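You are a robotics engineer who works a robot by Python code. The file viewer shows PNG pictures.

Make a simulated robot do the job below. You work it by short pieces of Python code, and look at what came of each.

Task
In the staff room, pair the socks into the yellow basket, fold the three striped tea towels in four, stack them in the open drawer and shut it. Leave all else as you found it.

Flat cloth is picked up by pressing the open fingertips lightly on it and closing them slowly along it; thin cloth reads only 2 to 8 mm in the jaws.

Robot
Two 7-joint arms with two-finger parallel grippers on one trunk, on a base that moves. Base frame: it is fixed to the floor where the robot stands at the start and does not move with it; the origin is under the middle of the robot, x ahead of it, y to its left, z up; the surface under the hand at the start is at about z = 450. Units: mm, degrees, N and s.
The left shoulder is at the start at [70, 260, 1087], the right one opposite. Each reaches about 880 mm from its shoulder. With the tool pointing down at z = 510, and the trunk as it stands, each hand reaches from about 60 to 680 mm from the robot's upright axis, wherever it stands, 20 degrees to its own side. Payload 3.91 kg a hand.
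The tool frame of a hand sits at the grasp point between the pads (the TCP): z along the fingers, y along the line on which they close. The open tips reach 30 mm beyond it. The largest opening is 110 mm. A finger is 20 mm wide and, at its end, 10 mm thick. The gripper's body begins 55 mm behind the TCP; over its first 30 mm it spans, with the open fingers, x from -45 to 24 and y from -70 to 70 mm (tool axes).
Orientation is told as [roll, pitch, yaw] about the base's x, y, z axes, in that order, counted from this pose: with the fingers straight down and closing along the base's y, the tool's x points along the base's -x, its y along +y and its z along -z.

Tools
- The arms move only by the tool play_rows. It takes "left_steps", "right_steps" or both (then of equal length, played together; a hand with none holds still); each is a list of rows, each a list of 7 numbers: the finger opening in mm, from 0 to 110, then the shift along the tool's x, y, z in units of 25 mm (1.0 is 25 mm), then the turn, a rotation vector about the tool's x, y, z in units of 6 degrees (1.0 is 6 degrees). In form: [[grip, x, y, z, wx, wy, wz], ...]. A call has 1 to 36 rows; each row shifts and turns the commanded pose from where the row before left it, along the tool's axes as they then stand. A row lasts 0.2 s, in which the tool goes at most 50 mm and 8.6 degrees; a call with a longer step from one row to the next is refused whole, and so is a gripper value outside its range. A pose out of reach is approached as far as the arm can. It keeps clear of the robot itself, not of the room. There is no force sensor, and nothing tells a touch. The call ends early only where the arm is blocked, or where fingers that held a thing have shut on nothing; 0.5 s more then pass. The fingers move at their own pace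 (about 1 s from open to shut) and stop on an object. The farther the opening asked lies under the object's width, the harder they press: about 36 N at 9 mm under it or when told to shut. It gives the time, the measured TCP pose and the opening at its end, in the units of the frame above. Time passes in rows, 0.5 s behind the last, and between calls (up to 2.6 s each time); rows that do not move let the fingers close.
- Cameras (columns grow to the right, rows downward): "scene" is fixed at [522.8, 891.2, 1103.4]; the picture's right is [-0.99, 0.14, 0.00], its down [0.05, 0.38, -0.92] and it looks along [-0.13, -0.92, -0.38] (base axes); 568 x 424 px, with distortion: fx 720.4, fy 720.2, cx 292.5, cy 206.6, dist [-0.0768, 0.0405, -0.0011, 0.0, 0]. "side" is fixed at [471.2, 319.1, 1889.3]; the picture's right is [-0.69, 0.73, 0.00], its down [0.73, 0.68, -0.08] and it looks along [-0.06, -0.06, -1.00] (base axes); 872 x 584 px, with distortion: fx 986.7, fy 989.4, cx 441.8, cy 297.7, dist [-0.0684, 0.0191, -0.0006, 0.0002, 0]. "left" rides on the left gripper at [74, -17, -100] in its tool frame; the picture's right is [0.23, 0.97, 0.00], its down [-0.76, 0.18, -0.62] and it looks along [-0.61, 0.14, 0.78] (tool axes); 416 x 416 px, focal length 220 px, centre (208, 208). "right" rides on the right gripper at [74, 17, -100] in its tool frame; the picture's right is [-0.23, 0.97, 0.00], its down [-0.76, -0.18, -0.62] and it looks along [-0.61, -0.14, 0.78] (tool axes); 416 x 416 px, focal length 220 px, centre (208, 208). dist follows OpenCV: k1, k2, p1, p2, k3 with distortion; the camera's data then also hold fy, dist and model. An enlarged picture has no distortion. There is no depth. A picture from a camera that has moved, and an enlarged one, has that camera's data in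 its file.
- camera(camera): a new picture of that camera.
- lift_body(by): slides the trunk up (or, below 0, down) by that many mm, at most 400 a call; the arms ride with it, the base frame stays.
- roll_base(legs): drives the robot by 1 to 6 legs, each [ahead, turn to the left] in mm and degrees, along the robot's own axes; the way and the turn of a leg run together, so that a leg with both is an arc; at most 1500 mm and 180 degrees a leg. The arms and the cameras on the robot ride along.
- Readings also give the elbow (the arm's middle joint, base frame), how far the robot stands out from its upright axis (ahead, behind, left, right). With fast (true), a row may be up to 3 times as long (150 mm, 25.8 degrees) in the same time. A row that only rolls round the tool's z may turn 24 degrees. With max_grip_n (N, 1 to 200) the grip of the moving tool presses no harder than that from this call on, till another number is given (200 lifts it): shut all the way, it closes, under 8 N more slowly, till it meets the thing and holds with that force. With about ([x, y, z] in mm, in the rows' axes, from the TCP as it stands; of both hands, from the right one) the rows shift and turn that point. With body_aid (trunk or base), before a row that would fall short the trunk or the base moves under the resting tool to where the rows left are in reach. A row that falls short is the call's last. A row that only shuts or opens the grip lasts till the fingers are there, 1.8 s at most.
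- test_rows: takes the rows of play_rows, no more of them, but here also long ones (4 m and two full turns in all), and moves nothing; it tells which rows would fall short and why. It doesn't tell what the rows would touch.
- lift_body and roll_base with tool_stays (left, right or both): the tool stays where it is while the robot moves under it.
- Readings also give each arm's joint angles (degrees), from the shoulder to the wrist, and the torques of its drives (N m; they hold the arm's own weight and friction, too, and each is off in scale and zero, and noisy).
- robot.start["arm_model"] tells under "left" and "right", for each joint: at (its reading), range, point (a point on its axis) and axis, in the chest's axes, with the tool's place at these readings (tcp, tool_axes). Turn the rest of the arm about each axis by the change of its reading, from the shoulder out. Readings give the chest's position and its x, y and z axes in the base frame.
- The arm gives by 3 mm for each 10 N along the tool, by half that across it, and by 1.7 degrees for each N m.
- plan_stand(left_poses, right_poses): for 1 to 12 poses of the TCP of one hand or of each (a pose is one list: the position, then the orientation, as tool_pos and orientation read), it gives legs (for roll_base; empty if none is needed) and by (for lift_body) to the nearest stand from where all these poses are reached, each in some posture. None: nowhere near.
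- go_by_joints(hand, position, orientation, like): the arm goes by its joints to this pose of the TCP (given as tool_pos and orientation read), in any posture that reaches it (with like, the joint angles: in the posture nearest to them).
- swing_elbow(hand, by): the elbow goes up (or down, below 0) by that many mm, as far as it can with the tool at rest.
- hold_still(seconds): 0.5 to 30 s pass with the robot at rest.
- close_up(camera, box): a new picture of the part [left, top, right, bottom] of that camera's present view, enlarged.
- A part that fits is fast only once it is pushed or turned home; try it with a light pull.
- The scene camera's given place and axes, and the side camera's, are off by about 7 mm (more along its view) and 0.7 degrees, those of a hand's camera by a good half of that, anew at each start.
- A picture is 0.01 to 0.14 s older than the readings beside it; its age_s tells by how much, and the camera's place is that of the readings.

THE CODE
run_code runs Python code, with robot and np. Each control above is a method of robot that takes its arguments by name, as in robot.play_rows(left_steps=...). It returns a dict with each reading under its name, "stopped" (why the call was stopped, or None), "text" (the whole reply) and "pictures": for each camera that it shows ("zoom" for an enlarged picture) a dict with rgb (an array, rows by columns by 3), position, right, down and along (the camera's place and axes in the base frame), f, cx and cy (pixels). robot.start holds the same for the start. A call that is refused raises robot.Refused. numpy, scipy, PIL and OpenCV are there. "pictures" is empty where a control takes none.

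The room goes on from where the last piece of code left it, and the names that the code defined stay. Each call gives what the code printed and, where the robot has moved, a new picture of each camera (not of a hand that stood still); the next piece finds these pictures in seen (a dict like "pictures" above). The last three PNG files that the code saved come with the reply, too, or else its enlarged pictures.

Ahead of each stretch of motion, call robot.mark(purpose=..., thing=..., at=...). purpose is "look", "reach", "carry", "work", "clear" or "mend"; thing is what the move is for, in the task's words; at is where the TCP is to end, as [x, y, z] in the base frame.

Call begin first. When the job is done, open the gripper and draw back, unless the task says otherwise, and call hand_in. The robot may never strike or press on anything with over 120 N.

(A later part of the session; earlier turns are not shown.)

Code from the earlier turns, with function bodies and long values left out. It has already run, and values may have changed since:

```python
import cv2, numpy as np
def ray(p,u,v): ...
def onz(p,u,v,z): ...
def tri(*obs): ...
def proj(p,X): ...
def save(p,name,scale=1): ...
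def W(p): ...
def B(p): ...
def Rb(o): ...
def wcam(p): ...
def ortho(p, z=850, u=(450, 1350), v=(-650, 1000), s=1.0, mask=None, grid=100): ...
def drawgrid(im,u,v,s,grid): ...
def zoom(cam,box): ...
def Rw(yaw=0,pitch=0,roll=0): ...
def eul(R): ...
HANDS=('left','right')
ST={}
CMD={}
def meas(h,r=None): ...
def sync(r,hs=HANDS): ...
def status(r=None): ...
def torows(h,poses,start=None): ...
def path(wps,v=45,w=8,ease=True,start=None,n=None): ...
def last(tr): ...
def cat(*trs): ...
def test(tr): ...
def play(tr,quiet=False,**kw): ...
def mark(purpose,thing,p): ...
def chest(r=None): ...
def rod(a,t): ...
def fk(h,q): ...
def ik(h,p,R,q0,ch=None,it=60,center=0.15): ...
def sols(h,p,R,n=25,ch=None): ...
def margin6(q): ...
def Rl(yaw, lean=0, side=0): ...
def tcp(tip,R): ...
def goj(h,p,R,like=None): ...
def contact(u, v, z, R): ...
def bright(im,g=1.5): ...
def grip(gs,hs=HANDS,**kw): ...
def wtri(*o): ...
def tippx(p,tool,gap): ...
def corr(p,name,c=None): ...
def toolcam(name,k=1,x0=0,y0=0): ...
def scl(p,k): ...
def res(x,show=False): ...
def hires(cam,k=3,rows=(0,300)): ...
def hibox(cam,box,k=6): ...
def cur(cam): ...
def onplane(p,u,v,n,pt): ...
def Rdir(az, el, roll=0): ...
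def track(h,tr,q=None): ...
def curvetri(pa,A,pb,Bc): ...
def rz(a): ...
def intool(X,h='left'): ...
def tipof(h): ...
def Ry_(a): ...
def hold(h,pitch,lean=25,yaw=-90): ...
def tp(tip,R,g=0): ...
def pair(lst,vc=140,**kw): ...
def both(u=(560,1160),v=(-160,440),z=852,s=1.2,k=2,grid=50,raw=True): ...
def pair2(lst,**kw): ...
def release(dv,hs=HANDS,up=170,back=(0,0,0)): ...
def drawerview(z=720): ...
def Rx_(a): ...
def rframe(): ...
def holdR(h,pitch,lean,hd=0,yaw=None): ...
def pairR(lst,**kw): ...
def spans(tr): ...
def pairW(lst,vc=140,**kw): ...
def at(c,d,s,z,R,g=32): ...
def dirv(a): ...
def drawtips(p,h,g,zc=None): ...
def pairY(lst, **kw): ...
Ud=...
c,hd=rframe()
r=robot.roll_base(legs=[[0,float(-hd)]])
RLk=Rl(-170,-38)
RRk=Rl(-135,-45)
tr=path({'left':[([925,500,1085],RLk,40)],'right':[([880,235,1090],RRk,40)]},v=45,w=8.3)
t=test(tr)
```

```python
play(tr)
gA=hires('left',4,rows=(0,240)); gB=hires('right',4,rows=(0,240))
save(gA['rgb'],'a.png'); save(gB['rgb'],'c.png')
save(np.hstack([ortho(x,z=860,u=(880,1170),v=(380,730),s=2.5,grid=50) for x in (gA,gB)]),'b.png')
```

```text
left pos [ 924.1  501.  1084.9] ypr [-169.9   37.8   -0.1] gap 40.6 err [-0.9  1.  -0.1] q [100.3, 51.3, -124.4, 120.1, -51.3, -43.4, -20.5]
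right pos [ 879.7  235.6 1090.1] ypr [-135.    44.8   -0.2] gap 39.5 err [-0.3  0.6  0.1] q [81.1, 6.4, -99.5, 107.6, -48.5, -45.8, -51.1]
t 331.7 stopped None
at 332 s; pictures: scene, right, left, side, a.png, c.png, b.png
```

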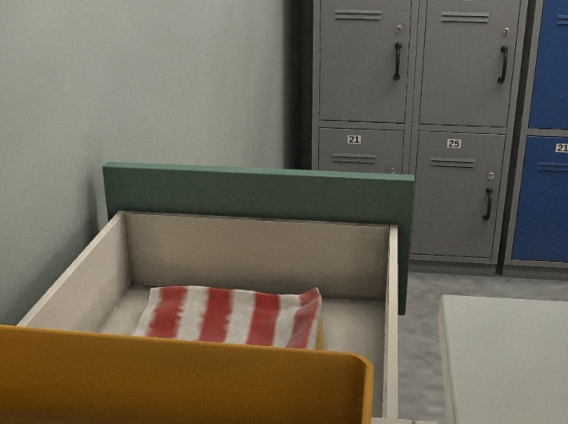

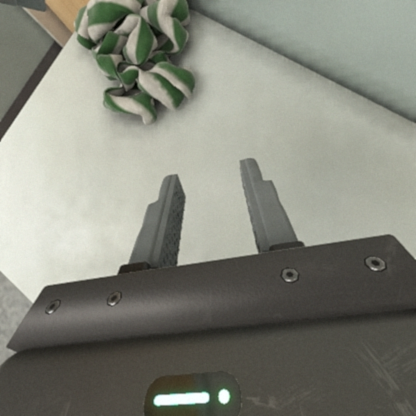

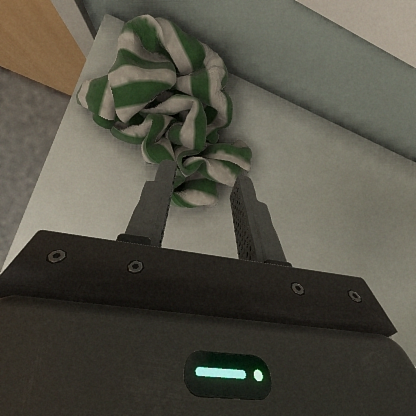

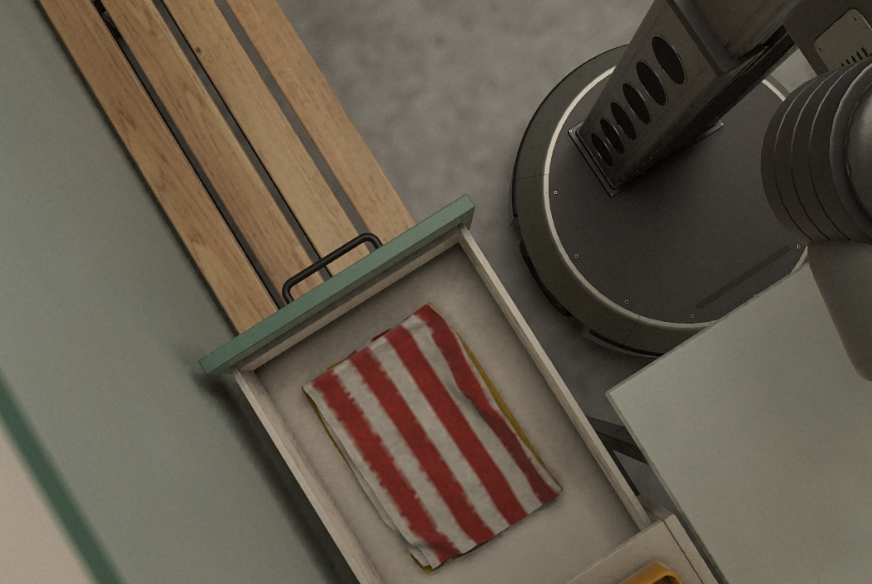

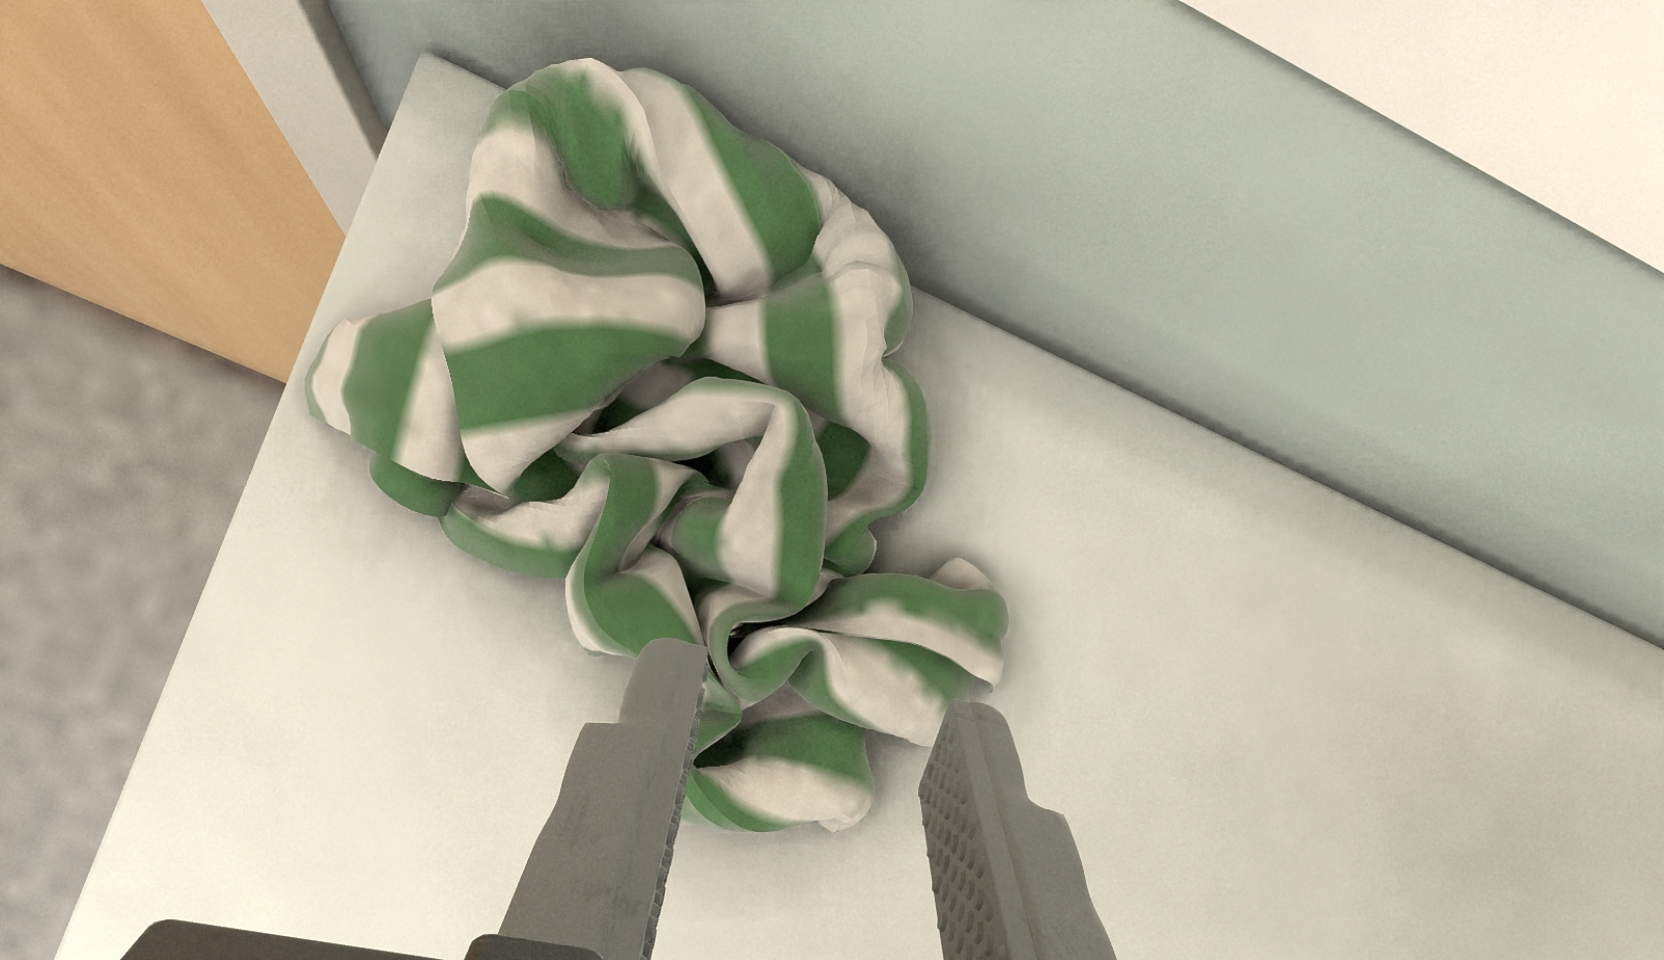

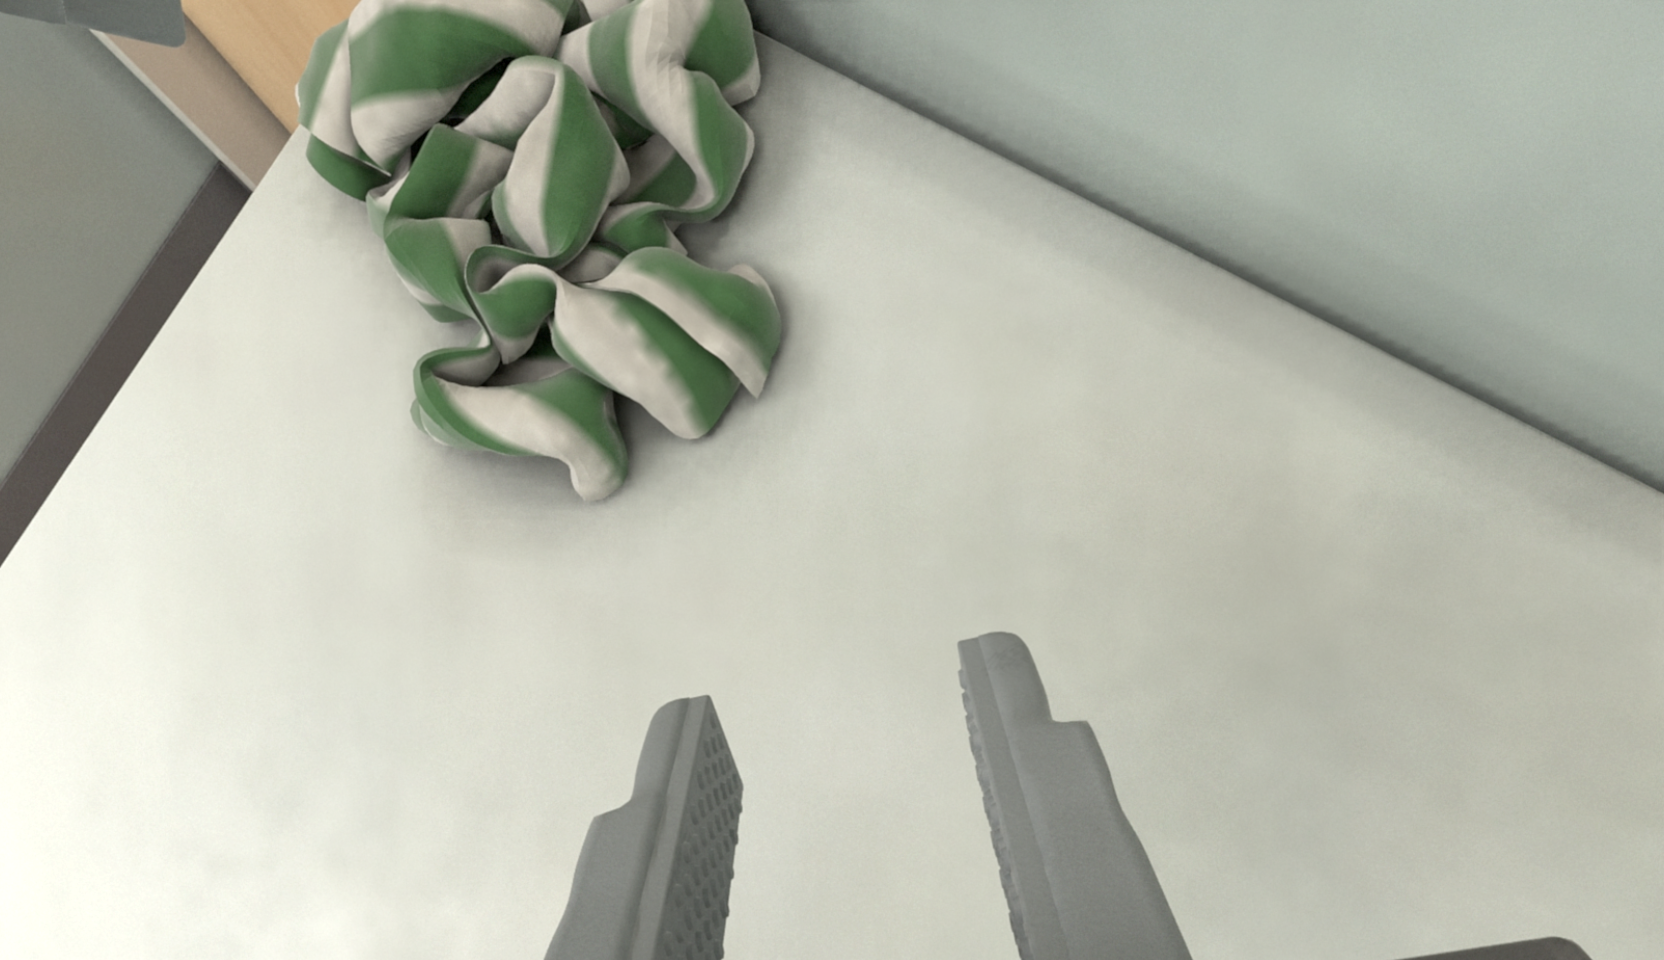

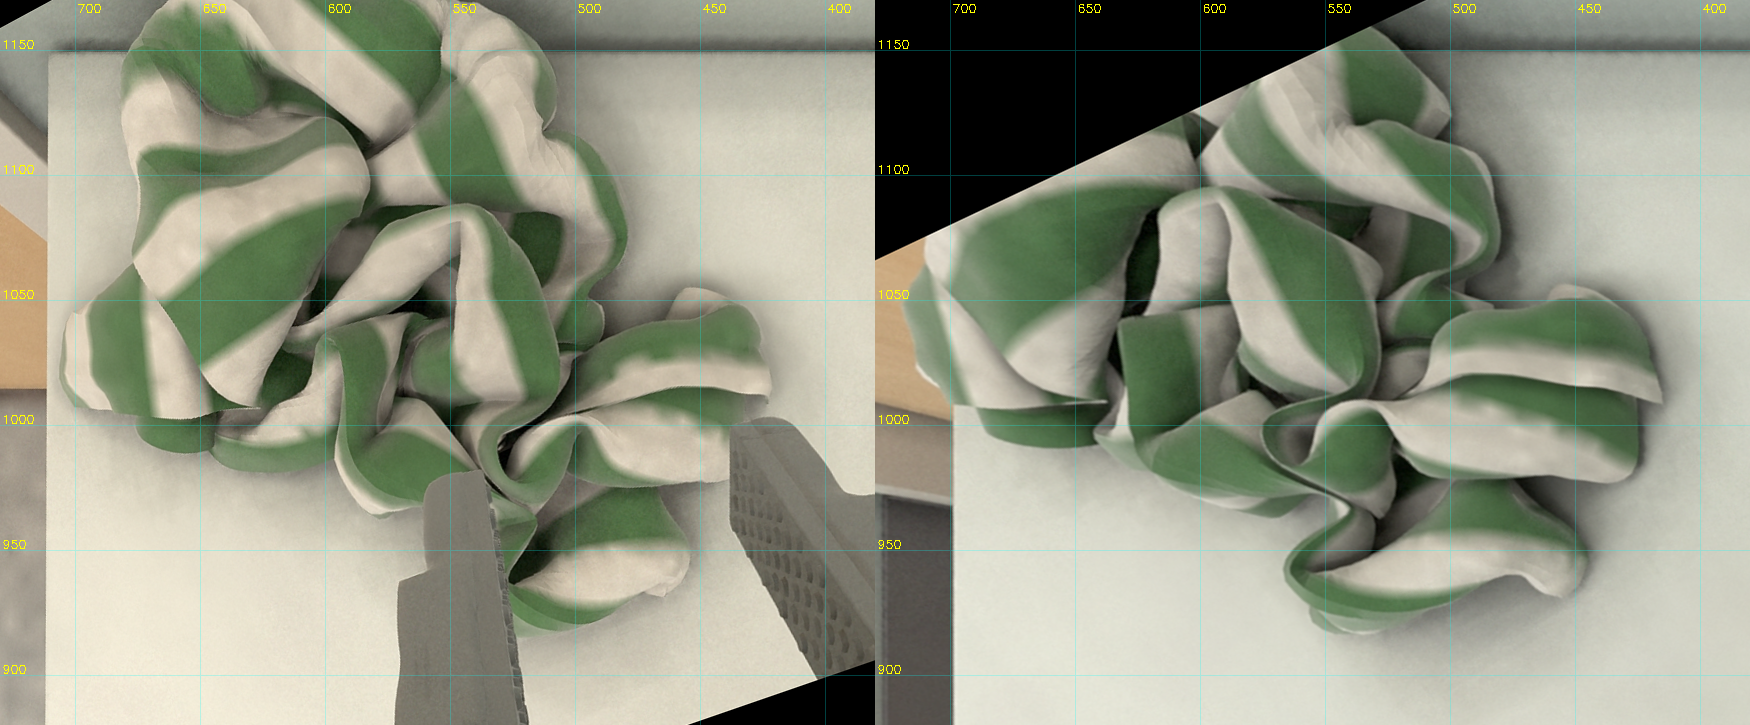

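```python
a1=hibox('left',[70,60,180,160],6); a2=hibox('left',[165,125,275,225],6)
b1=hibox('right',[60,0,170,100],6); b2=hibox('right',[100,40,210,140],6)
save(np.vstack([np.hstack([a1['rgb'],a2['rgb']]),np.hstack([b1['rgb'],b2['rgb']])]),'a.png',1.25)
```

```text
at 332 s; pictures: a.png
```

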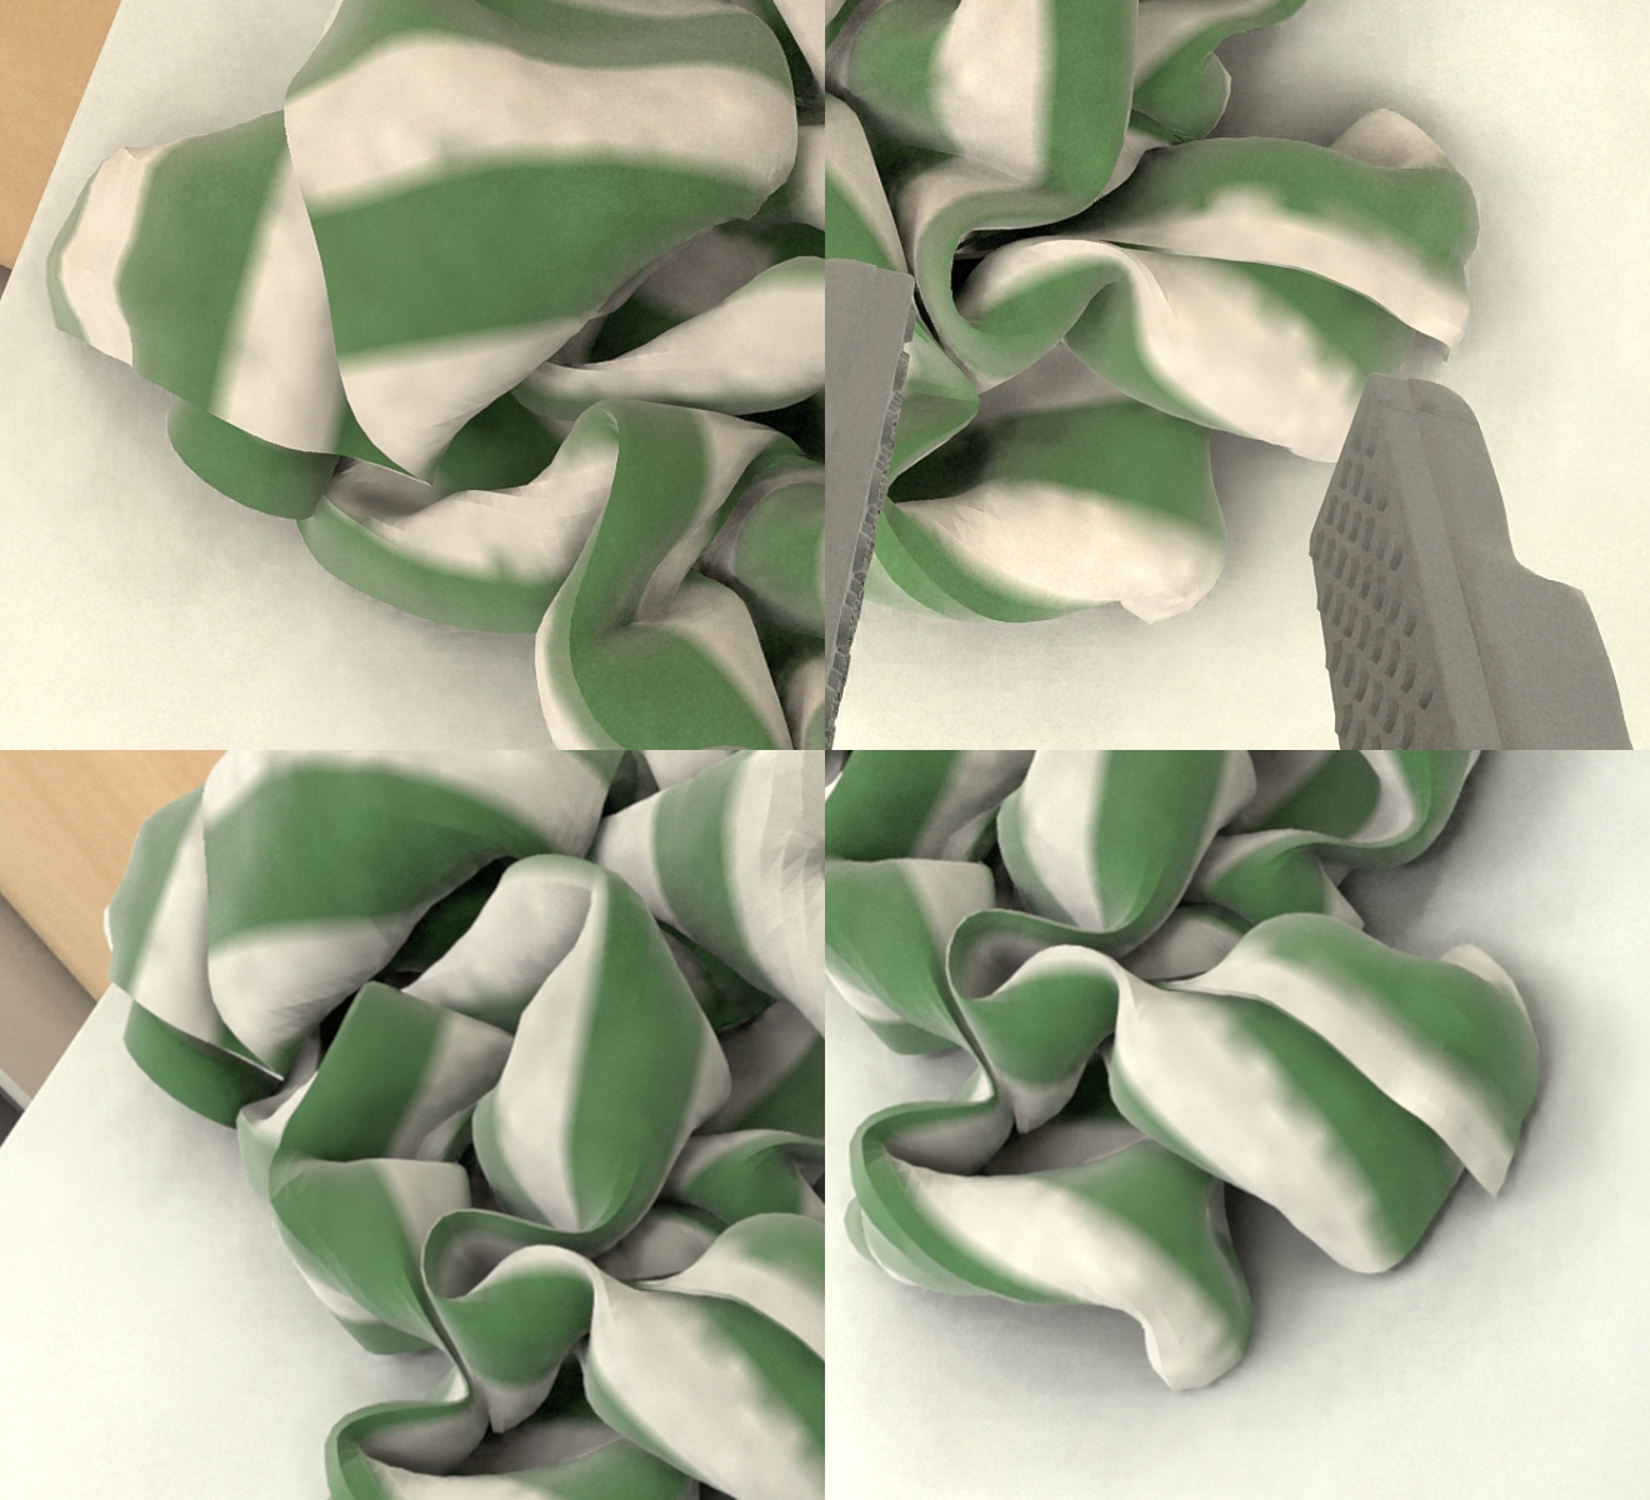

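```python
a3=hibox('left',[200,135,260,195],6); b3=hibox('right',[135,55,205,115],6)
def gridim(p,sc=2.4,step=30):
    im=cv2.resize(np.ascontiguousarray(p['rgb']).astype(np.uint8),None,fx=sc,fy=sc,interpolation=cv2.INTER_CUBIC)
    for x in range(0,p['rgb'].shape[1],step):
        cv2.line(im,(int(x*sc),0),(int(x*sc),8),(255,0,0),1); cv2.putText(im,str(x),(int(x*sc)+2,20),0,0.4,(255,0,0),1)
    for y in range(0,p['rgb'].shape[0],step):
        cv2.line(im,(0,int(y*sc)),(8,int(y*sc)),(255,0,0),1); cv2.putText(im,str(y),(10,int(y*sc)+4),0,0.4,(255,0,0),1)
    return im
save(np.hstack([gridim(a3),gridim(b3)]),'a.png')
```

```text
at 332 s; pictures: a.png
```

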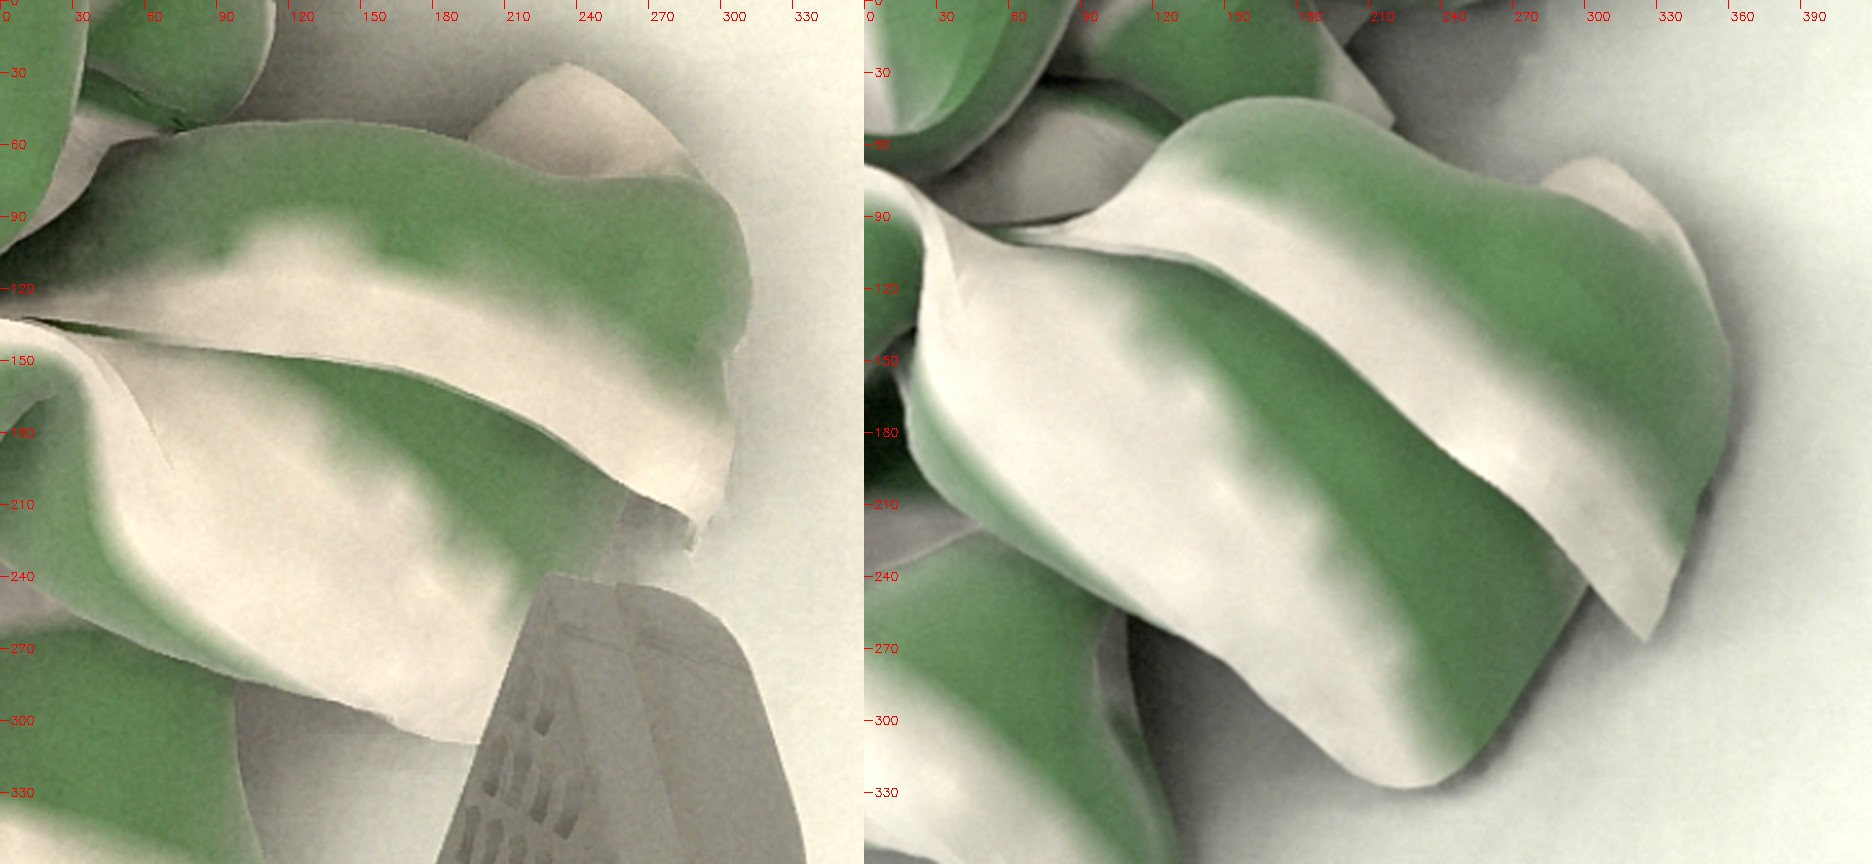

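```python
def dA(x,y): return (a1,x/1.25,y/1.25)
def dB(x,y): return (b1,x/1.25,(y-750)/1.25)
for n,A_,B_ in (('tip',(430,483),(283,1078)),('a1',(335,455),(228,1048)),('a2',(215,415),(135,1003)),('a3',(133,365),(110,965)),('b1',(340,362),(208,952)),('b2',(310,210),(205,822))):
    print(n,wtri(dA(*A_),dB(*B_)))
print(wtri((a3,289,230),(b3,326,266)))
a4=hibox('left',[70,70,140,140],6); b4=hibox('right',[65,0,125,70],6)
save(np.hstack([gridim(a4),gridim(b4)]),'a.png')
```

```text
tip (array([1004.6,  621.9,  872.4]), [0.5, 0.5])
a1 (array([1003.1,  639.7,  873. ]), [1.2, 1.2])
a2 (array([998.3, 658.4, 882.2]), [0.3, 0.3])
a3 (array([1003.3,  676.3,  878.3]), [1.5, 1.5])
b1 (array([1014.5,  638.7,  889.9]), [0.5, 0.5])
b2 (array([1036.1,  649.6,  897.7]), [1.2, 1.2])
(array([1011.4,  419.7,  851.7]), [0.7, 0.7])
at 332 s; pictures: a.png
```

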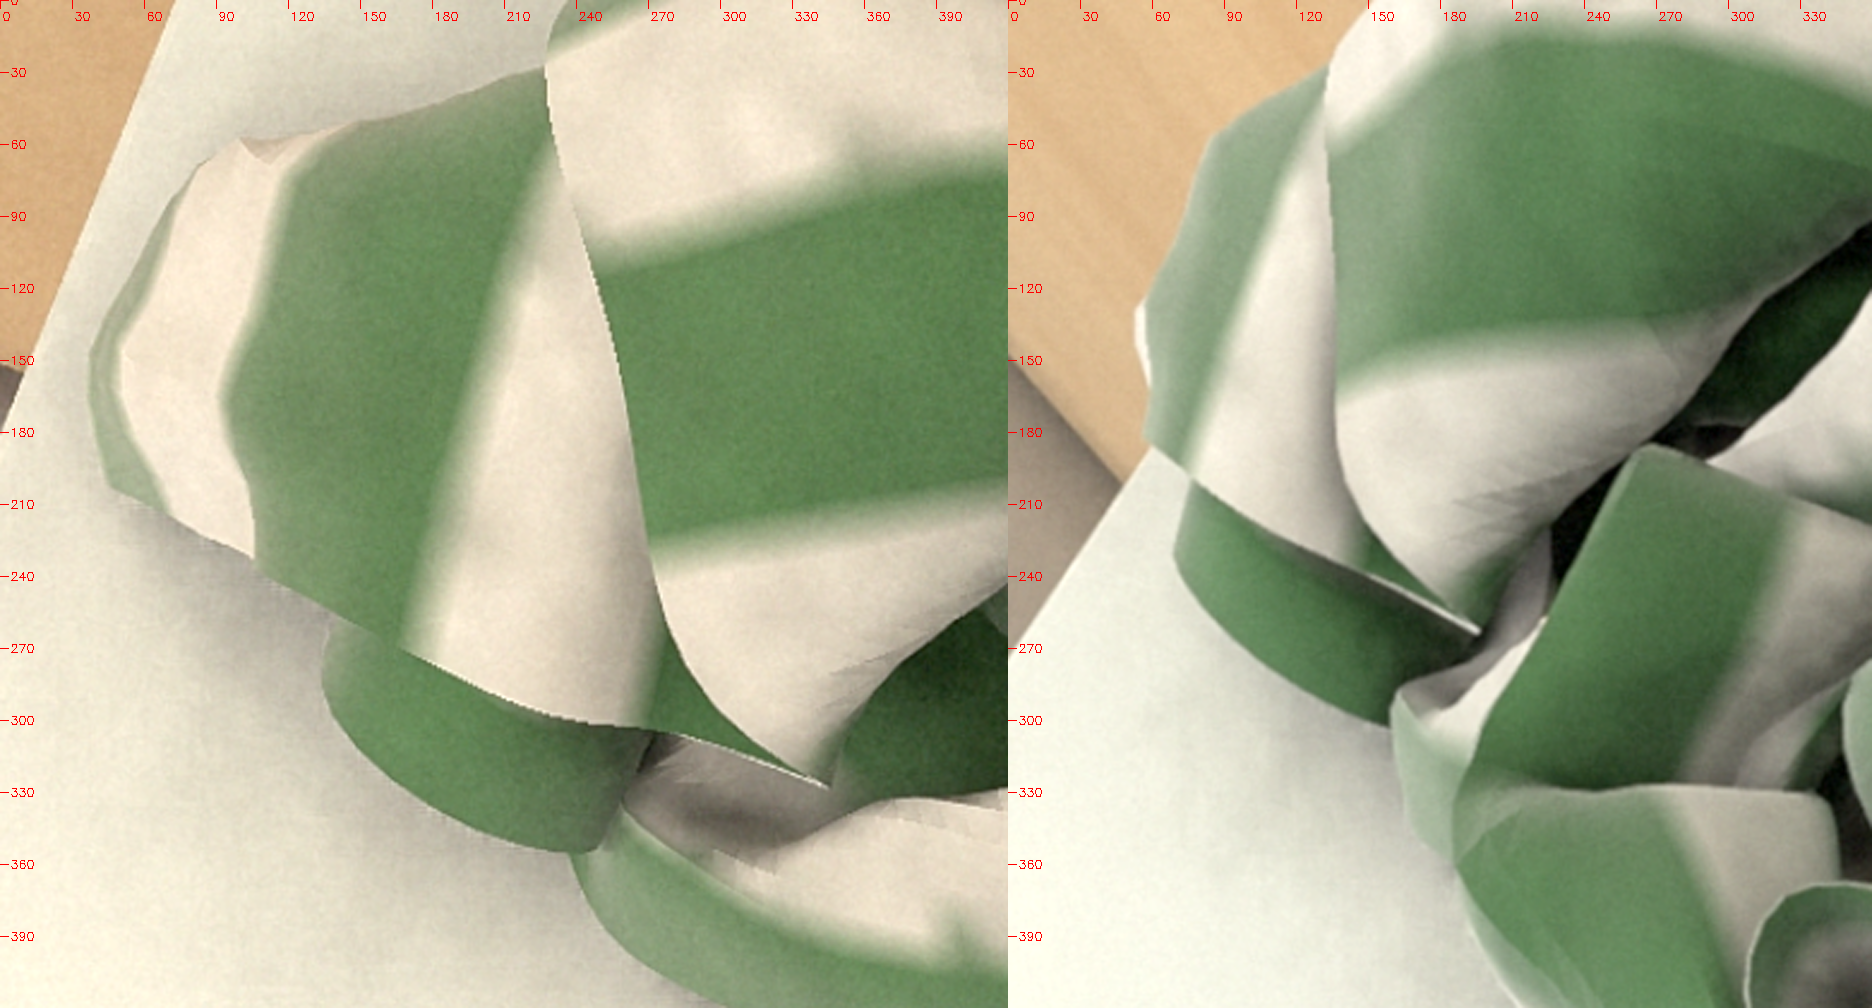

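```python
Rp=rz(10)@Ry_(-35)@Rw(-125)
tipP=np.array([965,690,925.])
tr=path({'left':[tp([955,620,1010],rz(10)@Ry_(-36)@Rw(-155),40),tp(tipP,Rp,36)]},v=[40,28],w=8); t=test(tr)
print(Rp.round(2))
if 'every row' in t['text']:
    mark('reach','green striped tea towel',tr['left'][-1][0]); play(tr)
    gC=hires('left',4,rows=(0,240)); save(gC['rgb'],'a.png')
```

```text
TEST n=9: every row is in reach
[[ 0.3  0.8  0.6]
 [ 0.9 -0.5  0.1]
 [ 0.3  0.5 -0.8]]
left pos [947.7 688.1 949.4] ypr [-110.    19.2   29.9] gap 35.3 err [-0.4  1.1 -0.2] q [77.0, 63.7, -119.9, 85.1, -16.9, -19.6, -9.6]
right pos [ 879.6  236.2 1090.1] ypr [-135.    44.8   -0.2] gap 39.5 err [-0.4  1.2  0.1] q [81.3, 6.3, -99.4, 107.7, -48.9, -45.7, -50.7]
t 334.5 stopped None
at 335 s; pictures: scene, left, side, a.png
```

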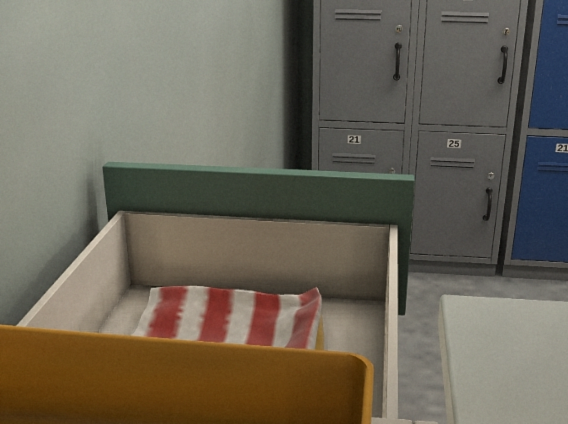

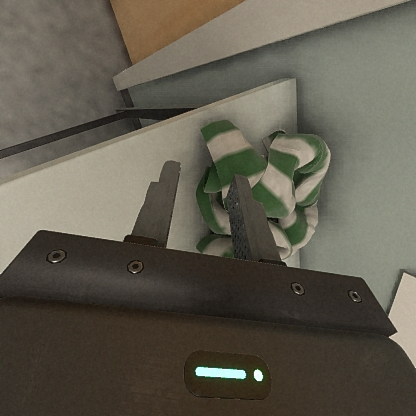

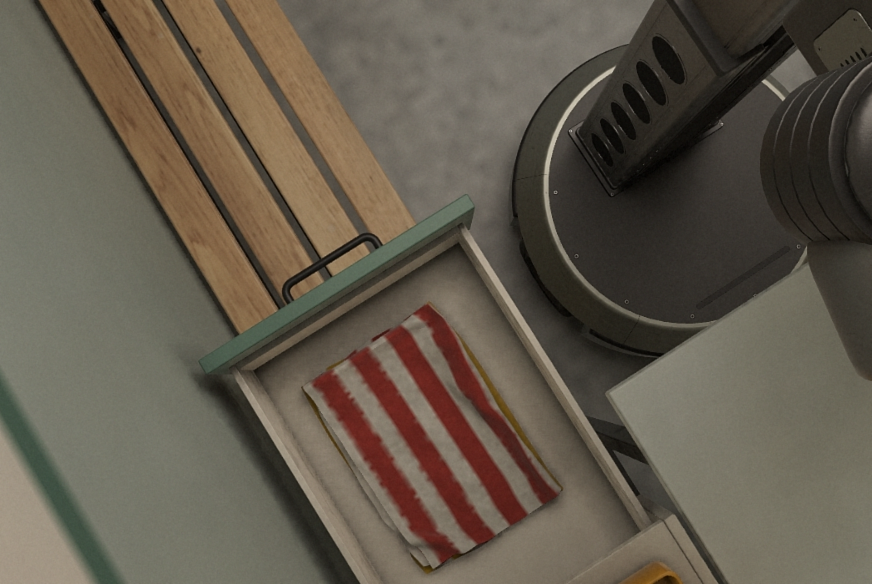

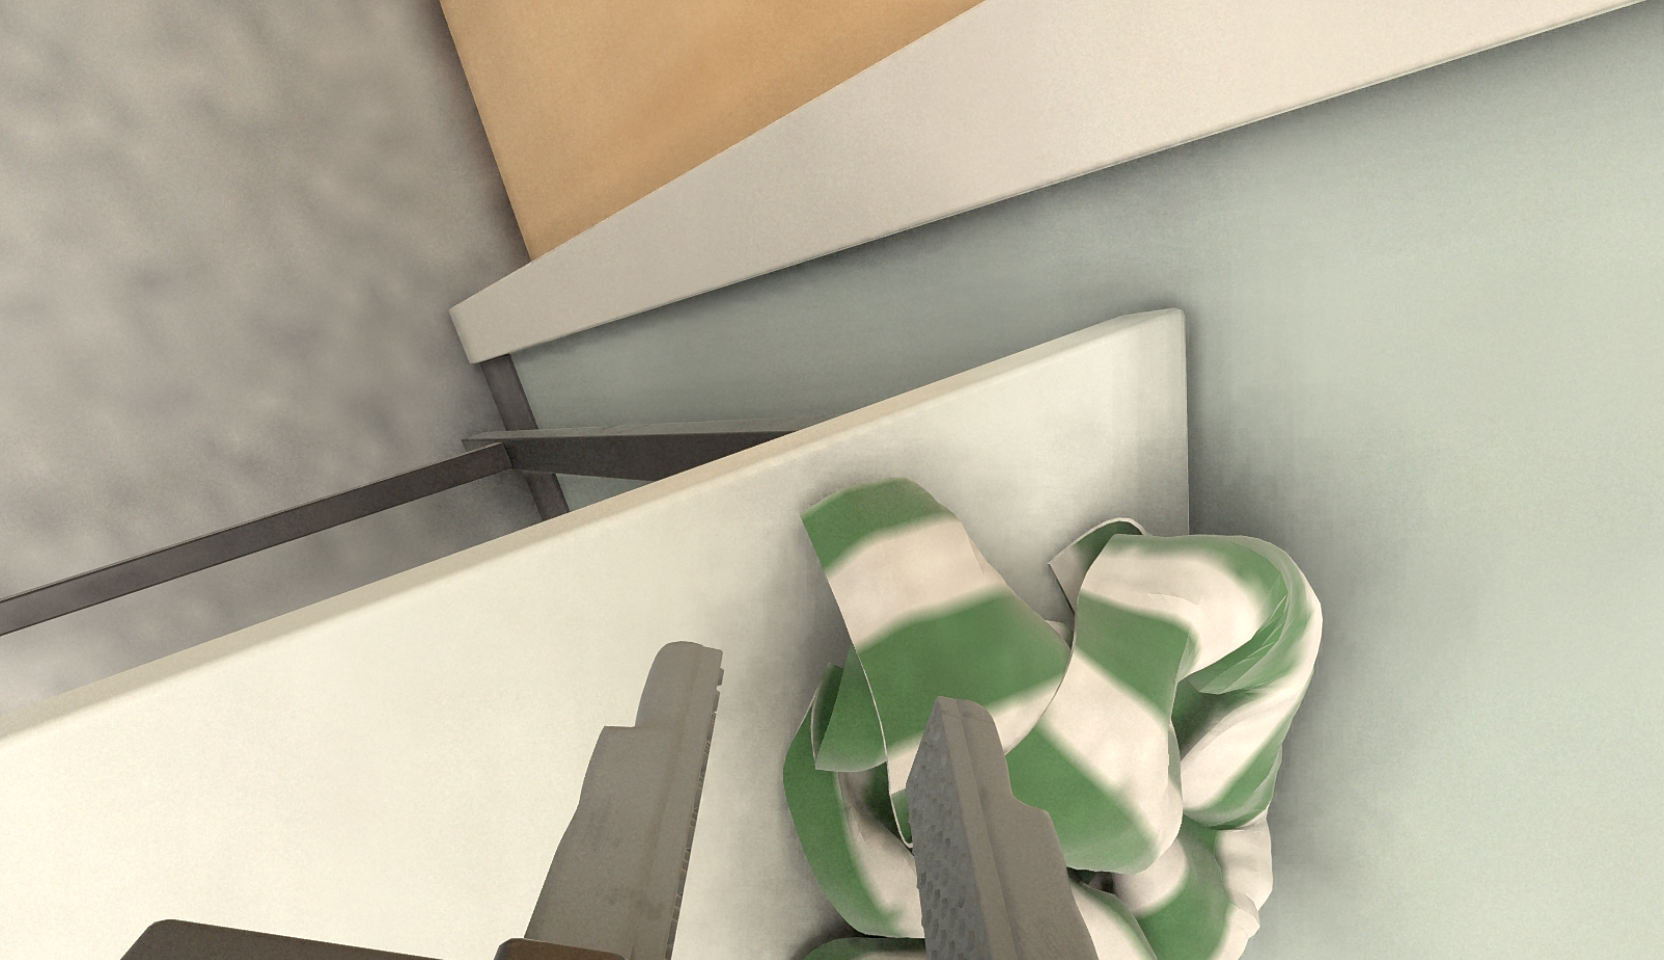

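```python
c4=hibox('left',[185,105,295,215],6)
save(np.hstack([gridim(c4,1.5),cv2.resize(gridim(a4),(990,990))]),'a.png')
```

```text
at 335 s; pictures: a.png
```

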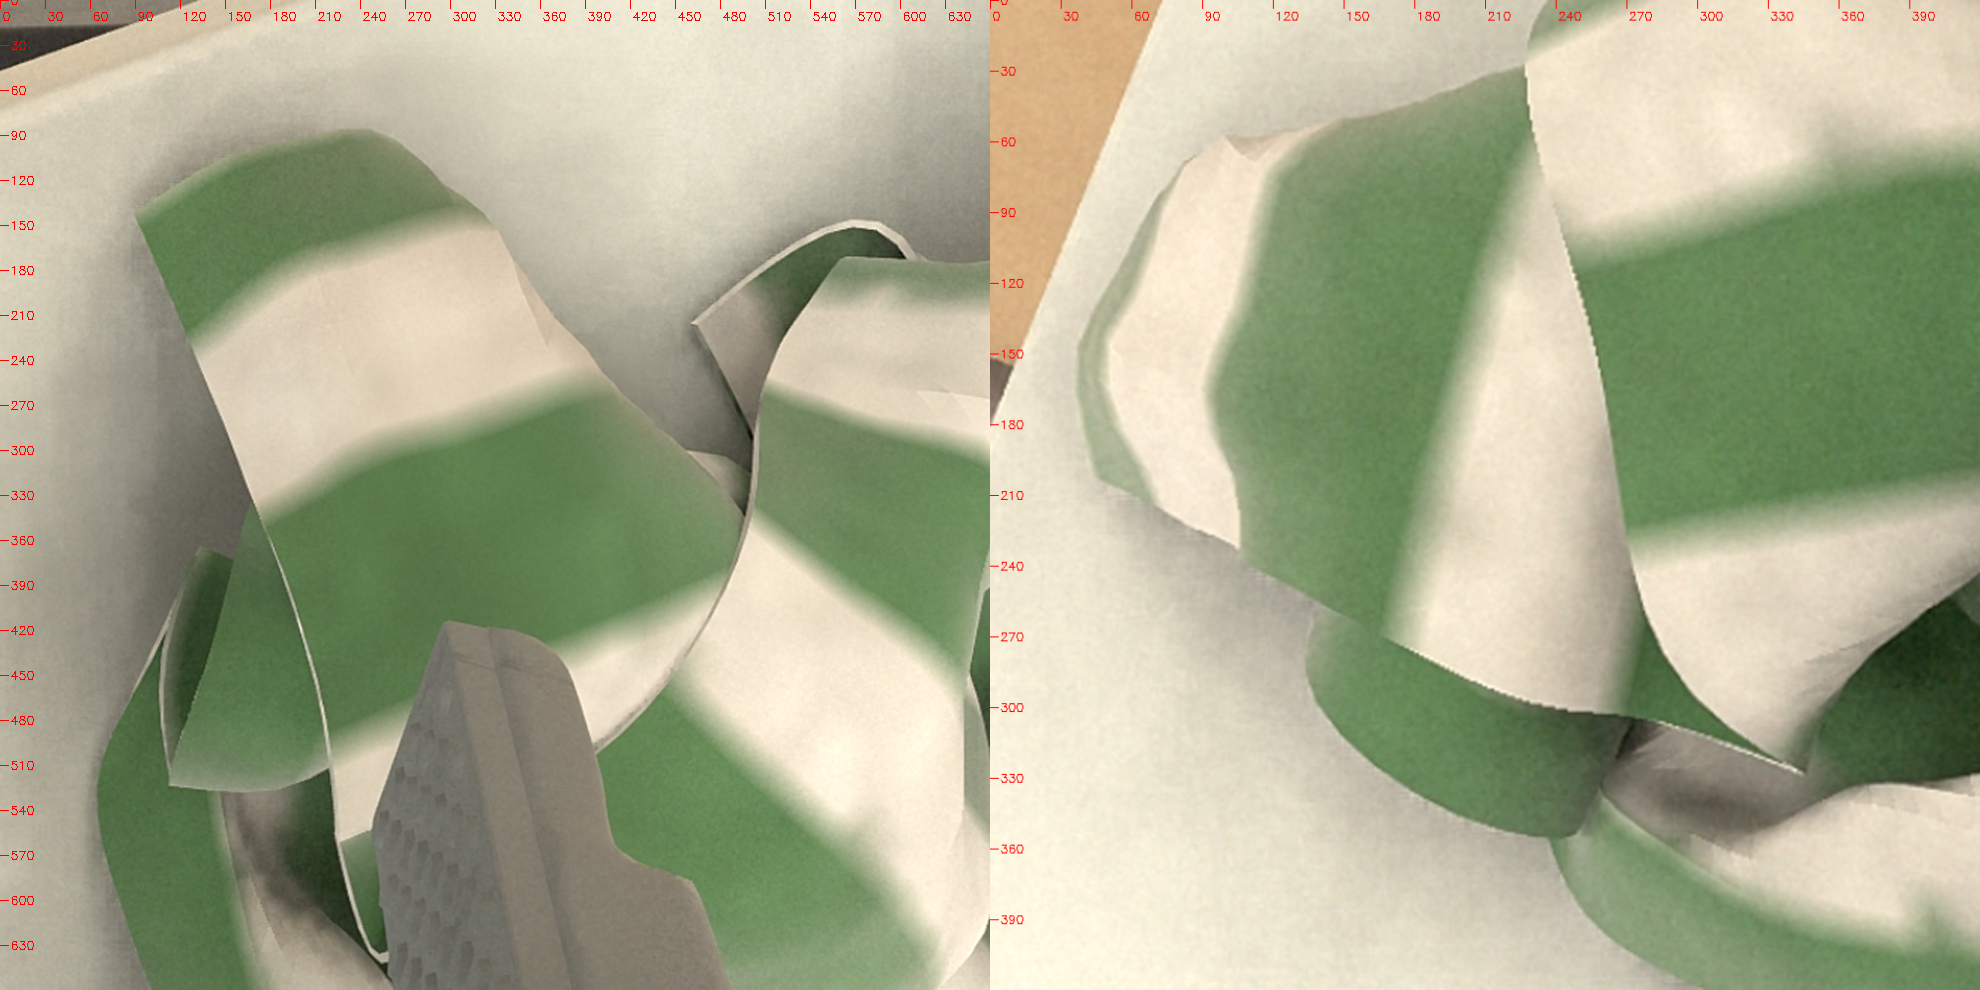

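```python
for n,A_,C_ in (('corner',(45,203),(90,143)),('a4',(70,214),(127,228)),('a3',(106,233),(173,345)),('a2',(170,272),(220,503)),('a1',(268,303),(226,560)),('tip',(346,327),(255,641)),
                ('b1',(272,237),(450,450)),('b2',(248,108),(498,345)),('b3',(228,24),(510,258))):
    print(n,wtri((a4,*A_),(c4,*C_)))
print('G1/W2 boundary'); curvetri(c4,[(160,200),(200,175),(250,158),(300,143)],a4,[(70,214),(58,185),(50,155),(56,130),(66,100),(80,68)])
print('W2/G3 boundary'); curvetri(c4,[(220,315),(260,297),(320,283),(390,253)],a4,[(106,233),(104,200),(93,167),(100,140),(112,105),(120,72),(135,58)])
print('long edge'); curvetri(c4,[(130,118),(170,98),(230,86)],a4,[(45,203),(40,175),(37,150),(50,118),(80,70)])
for z in (852,860,870,880): print(z,W(onz(c4,463,216,z)),W(onz(c4,133,365,z)),W(onz(c4,113,523,z)))
```

```text
corner (array([1010.2,  705.8,  849.6]), [0.5, 0.5])
a4 (array([1007.1,  693.9,  860.7]), [0.3, 0.3])
a3 (array([1002.5,  678.2,  874.6]), [0.1, 0.1])
a2 (array([996.5, 656.3, 888. ]), [0.0, 0.0])
a1 (array([1001.5,  638.6,  876.8]), [0.3, 0.3])
tip (array([1003.3,  620.2,  877.1]), [0.4, 0.4])
b1 (array([1023.7,  644.8,  894.3]), [13.7, 13.7])
b2 (array([1045.1,  657.8,  891.5]), [8.6, 8.6])
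b3 (array([1060.4,  668.8,  885.1]), [5.1, 5.1])
G1/W2 boundary
(160, 200) [ 56.6 179.9] (array([1012.2,  697.3,  864.6]), [0.0, 0.0])
(200, 175) [ 52.2 145.9] (array([1018.6,  699.4,  867.7]), [0.0, 0.0])
(250, 158) [ 63.2 108.3] (array([1027.5,  699.2,  869.5]), [0.0, 0.0])
(300, 143) [79.1 70. ] (array([1037.1,  698.5,  870.5]), [0.0, 0.0])
W2/G3 boundary
(220, 315) [101.  191.1] (array([1010.3,  680.8,  878. ]), [0.0, 0.0])
(260, 297) [ 95.1 158.9] (array([1015.5,  682.4,  882.2]), [0.0, 0.0])
(320, 283) [108.4 115.5] (array([1024.9,  681.5,  885.5]), [0.0, 0.0])
(390, 253) [135.  58.] (array([1039.6,  680.9,  885.5]), [0.1, 0.1])
long edge
(130, 118) [ 38.8 165.3] (array([1017. ,  708.1,  853.3]), [0.0, 0.0])
(170, 98) [ 43.9 133. ] (array([1024.5,  709. ,  854.6]), [0.0, 0.0])
(230, 86) [66.7 91.2] (array([1036.2,  707.4,  855.4]), [0.0, 0.0])
852 [1088.6  665.8  852. ] [1006.9  668.1  852. ] [994.7 641.5 852. ]
860 [1080.9  669.4  860. ] [1002.6  671.6  860. ] [990.9 646.2 860. ]
870 [1071.3  674.   870. ] [997.2 676.1 870. ] [986.1 652.  870. ]
880 [1061.7  678.5  880. ] [991.8 680.5 880. ] [981.3 657.8 880. ]
at 335 s; pictures: none, as the robot has not moved
```

```python
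Rg=Rdir(-10,-40,15); print(Rg.round(2))
yl=Rg[:,1]*np.sign(Rg[1,1])   # closing direction, pointing left
g0=32
def gpose(depth,dv=0,dz=0,g=g0,R=Rg):
    # inner pad's tip-edge centre; depth along the approach past the hem
    ap=np.array([np.cos(np.radians(-10)),np.sin(np.radians(-10)),0])
    pad=np.array([1002.5,683+dv,0])+ap*depth
    tip=pad+yl*g/2
    cs=[tip-yl*(g/2+y)+R[:,0]*x for x in (-10,10) for y in (0,10)]
    tip[2]+=852.3+dz-min(c[2] for c in cs)
    return (tcp(tip,R),R,g)
for d in (-25,-6,0,18):
    p,R,g=gpose(d); tip=p+30*R[:,2]
    cs=np.array([tip-yl*(g/2+y)+R[:,0]*x for x in (-10,10) for y in (0,10)])
    body=np.array([p+R@np.array([x,y,z]) for x in (-45,24) for y in (-70,70) for z in (-55,-85)])
    print(d,tip.round(1),cs.round(1).tolist(),'body min z',body[:,2].min().round(1))
tr=path({'left':[gpose(-32,3,22),gpose(-22,0,3)]},v=[20,12],w=8); t=test(tr)
t=test(cat(tr,path({'left':[gpose(18)]},start=last(tr),v=10)))
```

```text
[[ 0.6 -0.3  0.8]
 [-0.4 -0.9 -0.1]
 [ 0.7 -0.2 -0.6]]
-25 [983.2 702.1 864.9] [[972.2, 691.0, 854.3], [968.9, 681.7, 852.3], [983.5, 683.7, 869.1], [980.2, 674.5, 867.1]] body min z 872.3
-6 [1001.9  698.8  864.9] [[990.9, 687.7, 854.3], [987.6, 678.4, 852.3], [1002.3, 680.4, 869.1], [998.9, 671.2, 867.1]] body min z 872.3
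0 [1007.8  697.8  864.9] [[996.8, 686.6, 854.3], [993.5, 677.4, 852.3], [1008.2, 679.4, 869.1], [1004.8, 670.1, 867.1]] body min z 872.3
18 [1025.5  694.6  864.9] [[1014.6, 683.5, 854.3], [1011.2, 674.3, 852.3], [1025.9, 676.2, 869.1], [1022.6, 667.0, 867.1]] body min z 872.3
TEST n=14: every row is in reach
TEST n=20: every row is in reach
at 335 s; pictures: scene, side
```

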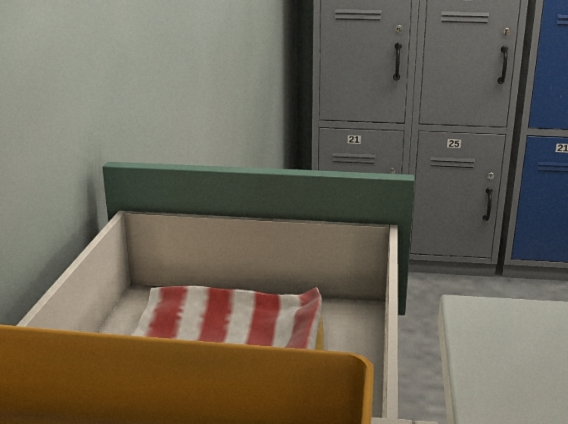

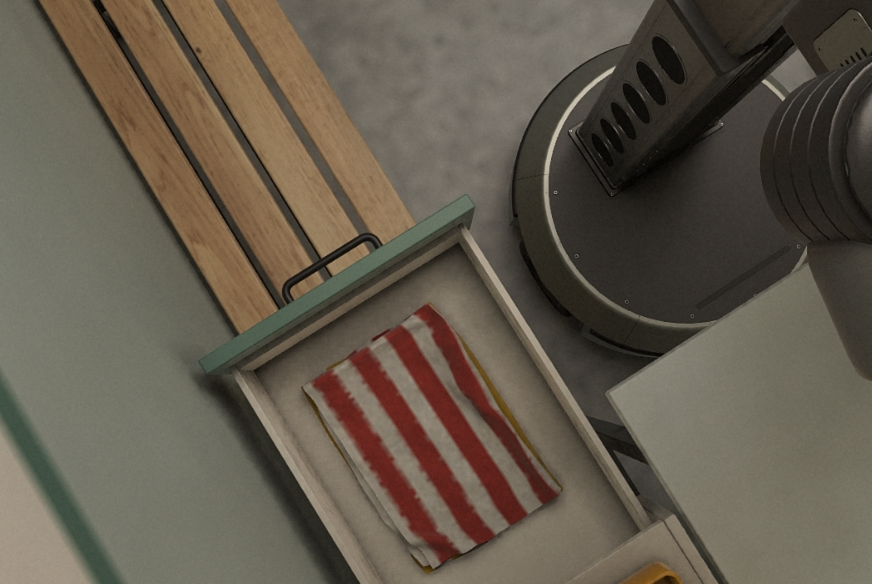

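```python
tr=path({'left':[gpose(-32,2,20),gpose(-16,-1,1.0)]},v=[20,12],w=8.3)
mark('reach','green striped tea towel',gpose(16,4)[0]); play(tr)
c5=hibox('left',[120,80,300,240],6); save(drawtips(c5,'left',32),'a.png')
b5=hibox('right',[45,0,125,70],6); save(b5['rgb'],'b.png',2)
```

```text
left pos [969.2 704.4 884.6] ypr [147.4  47.7 -17. ] gap 32.5 err [-0.2  0.8 -0.5] q [58.2, 56.1, -122.2, 59.1, 20.3, 3.2, -94.9]
right pos [ 879.7  236.3 1090. ] ypr [-135.    44.8   -0.2] gap 39.5 err [-0.3  1.3 -0. ] q [81.1, 6.3, -99.5, 107.6, -48.5, -45.8, -51.1]
t 337.7 stopped None
at 338 s; pictures: scene, left, side, a.png, b.png
```

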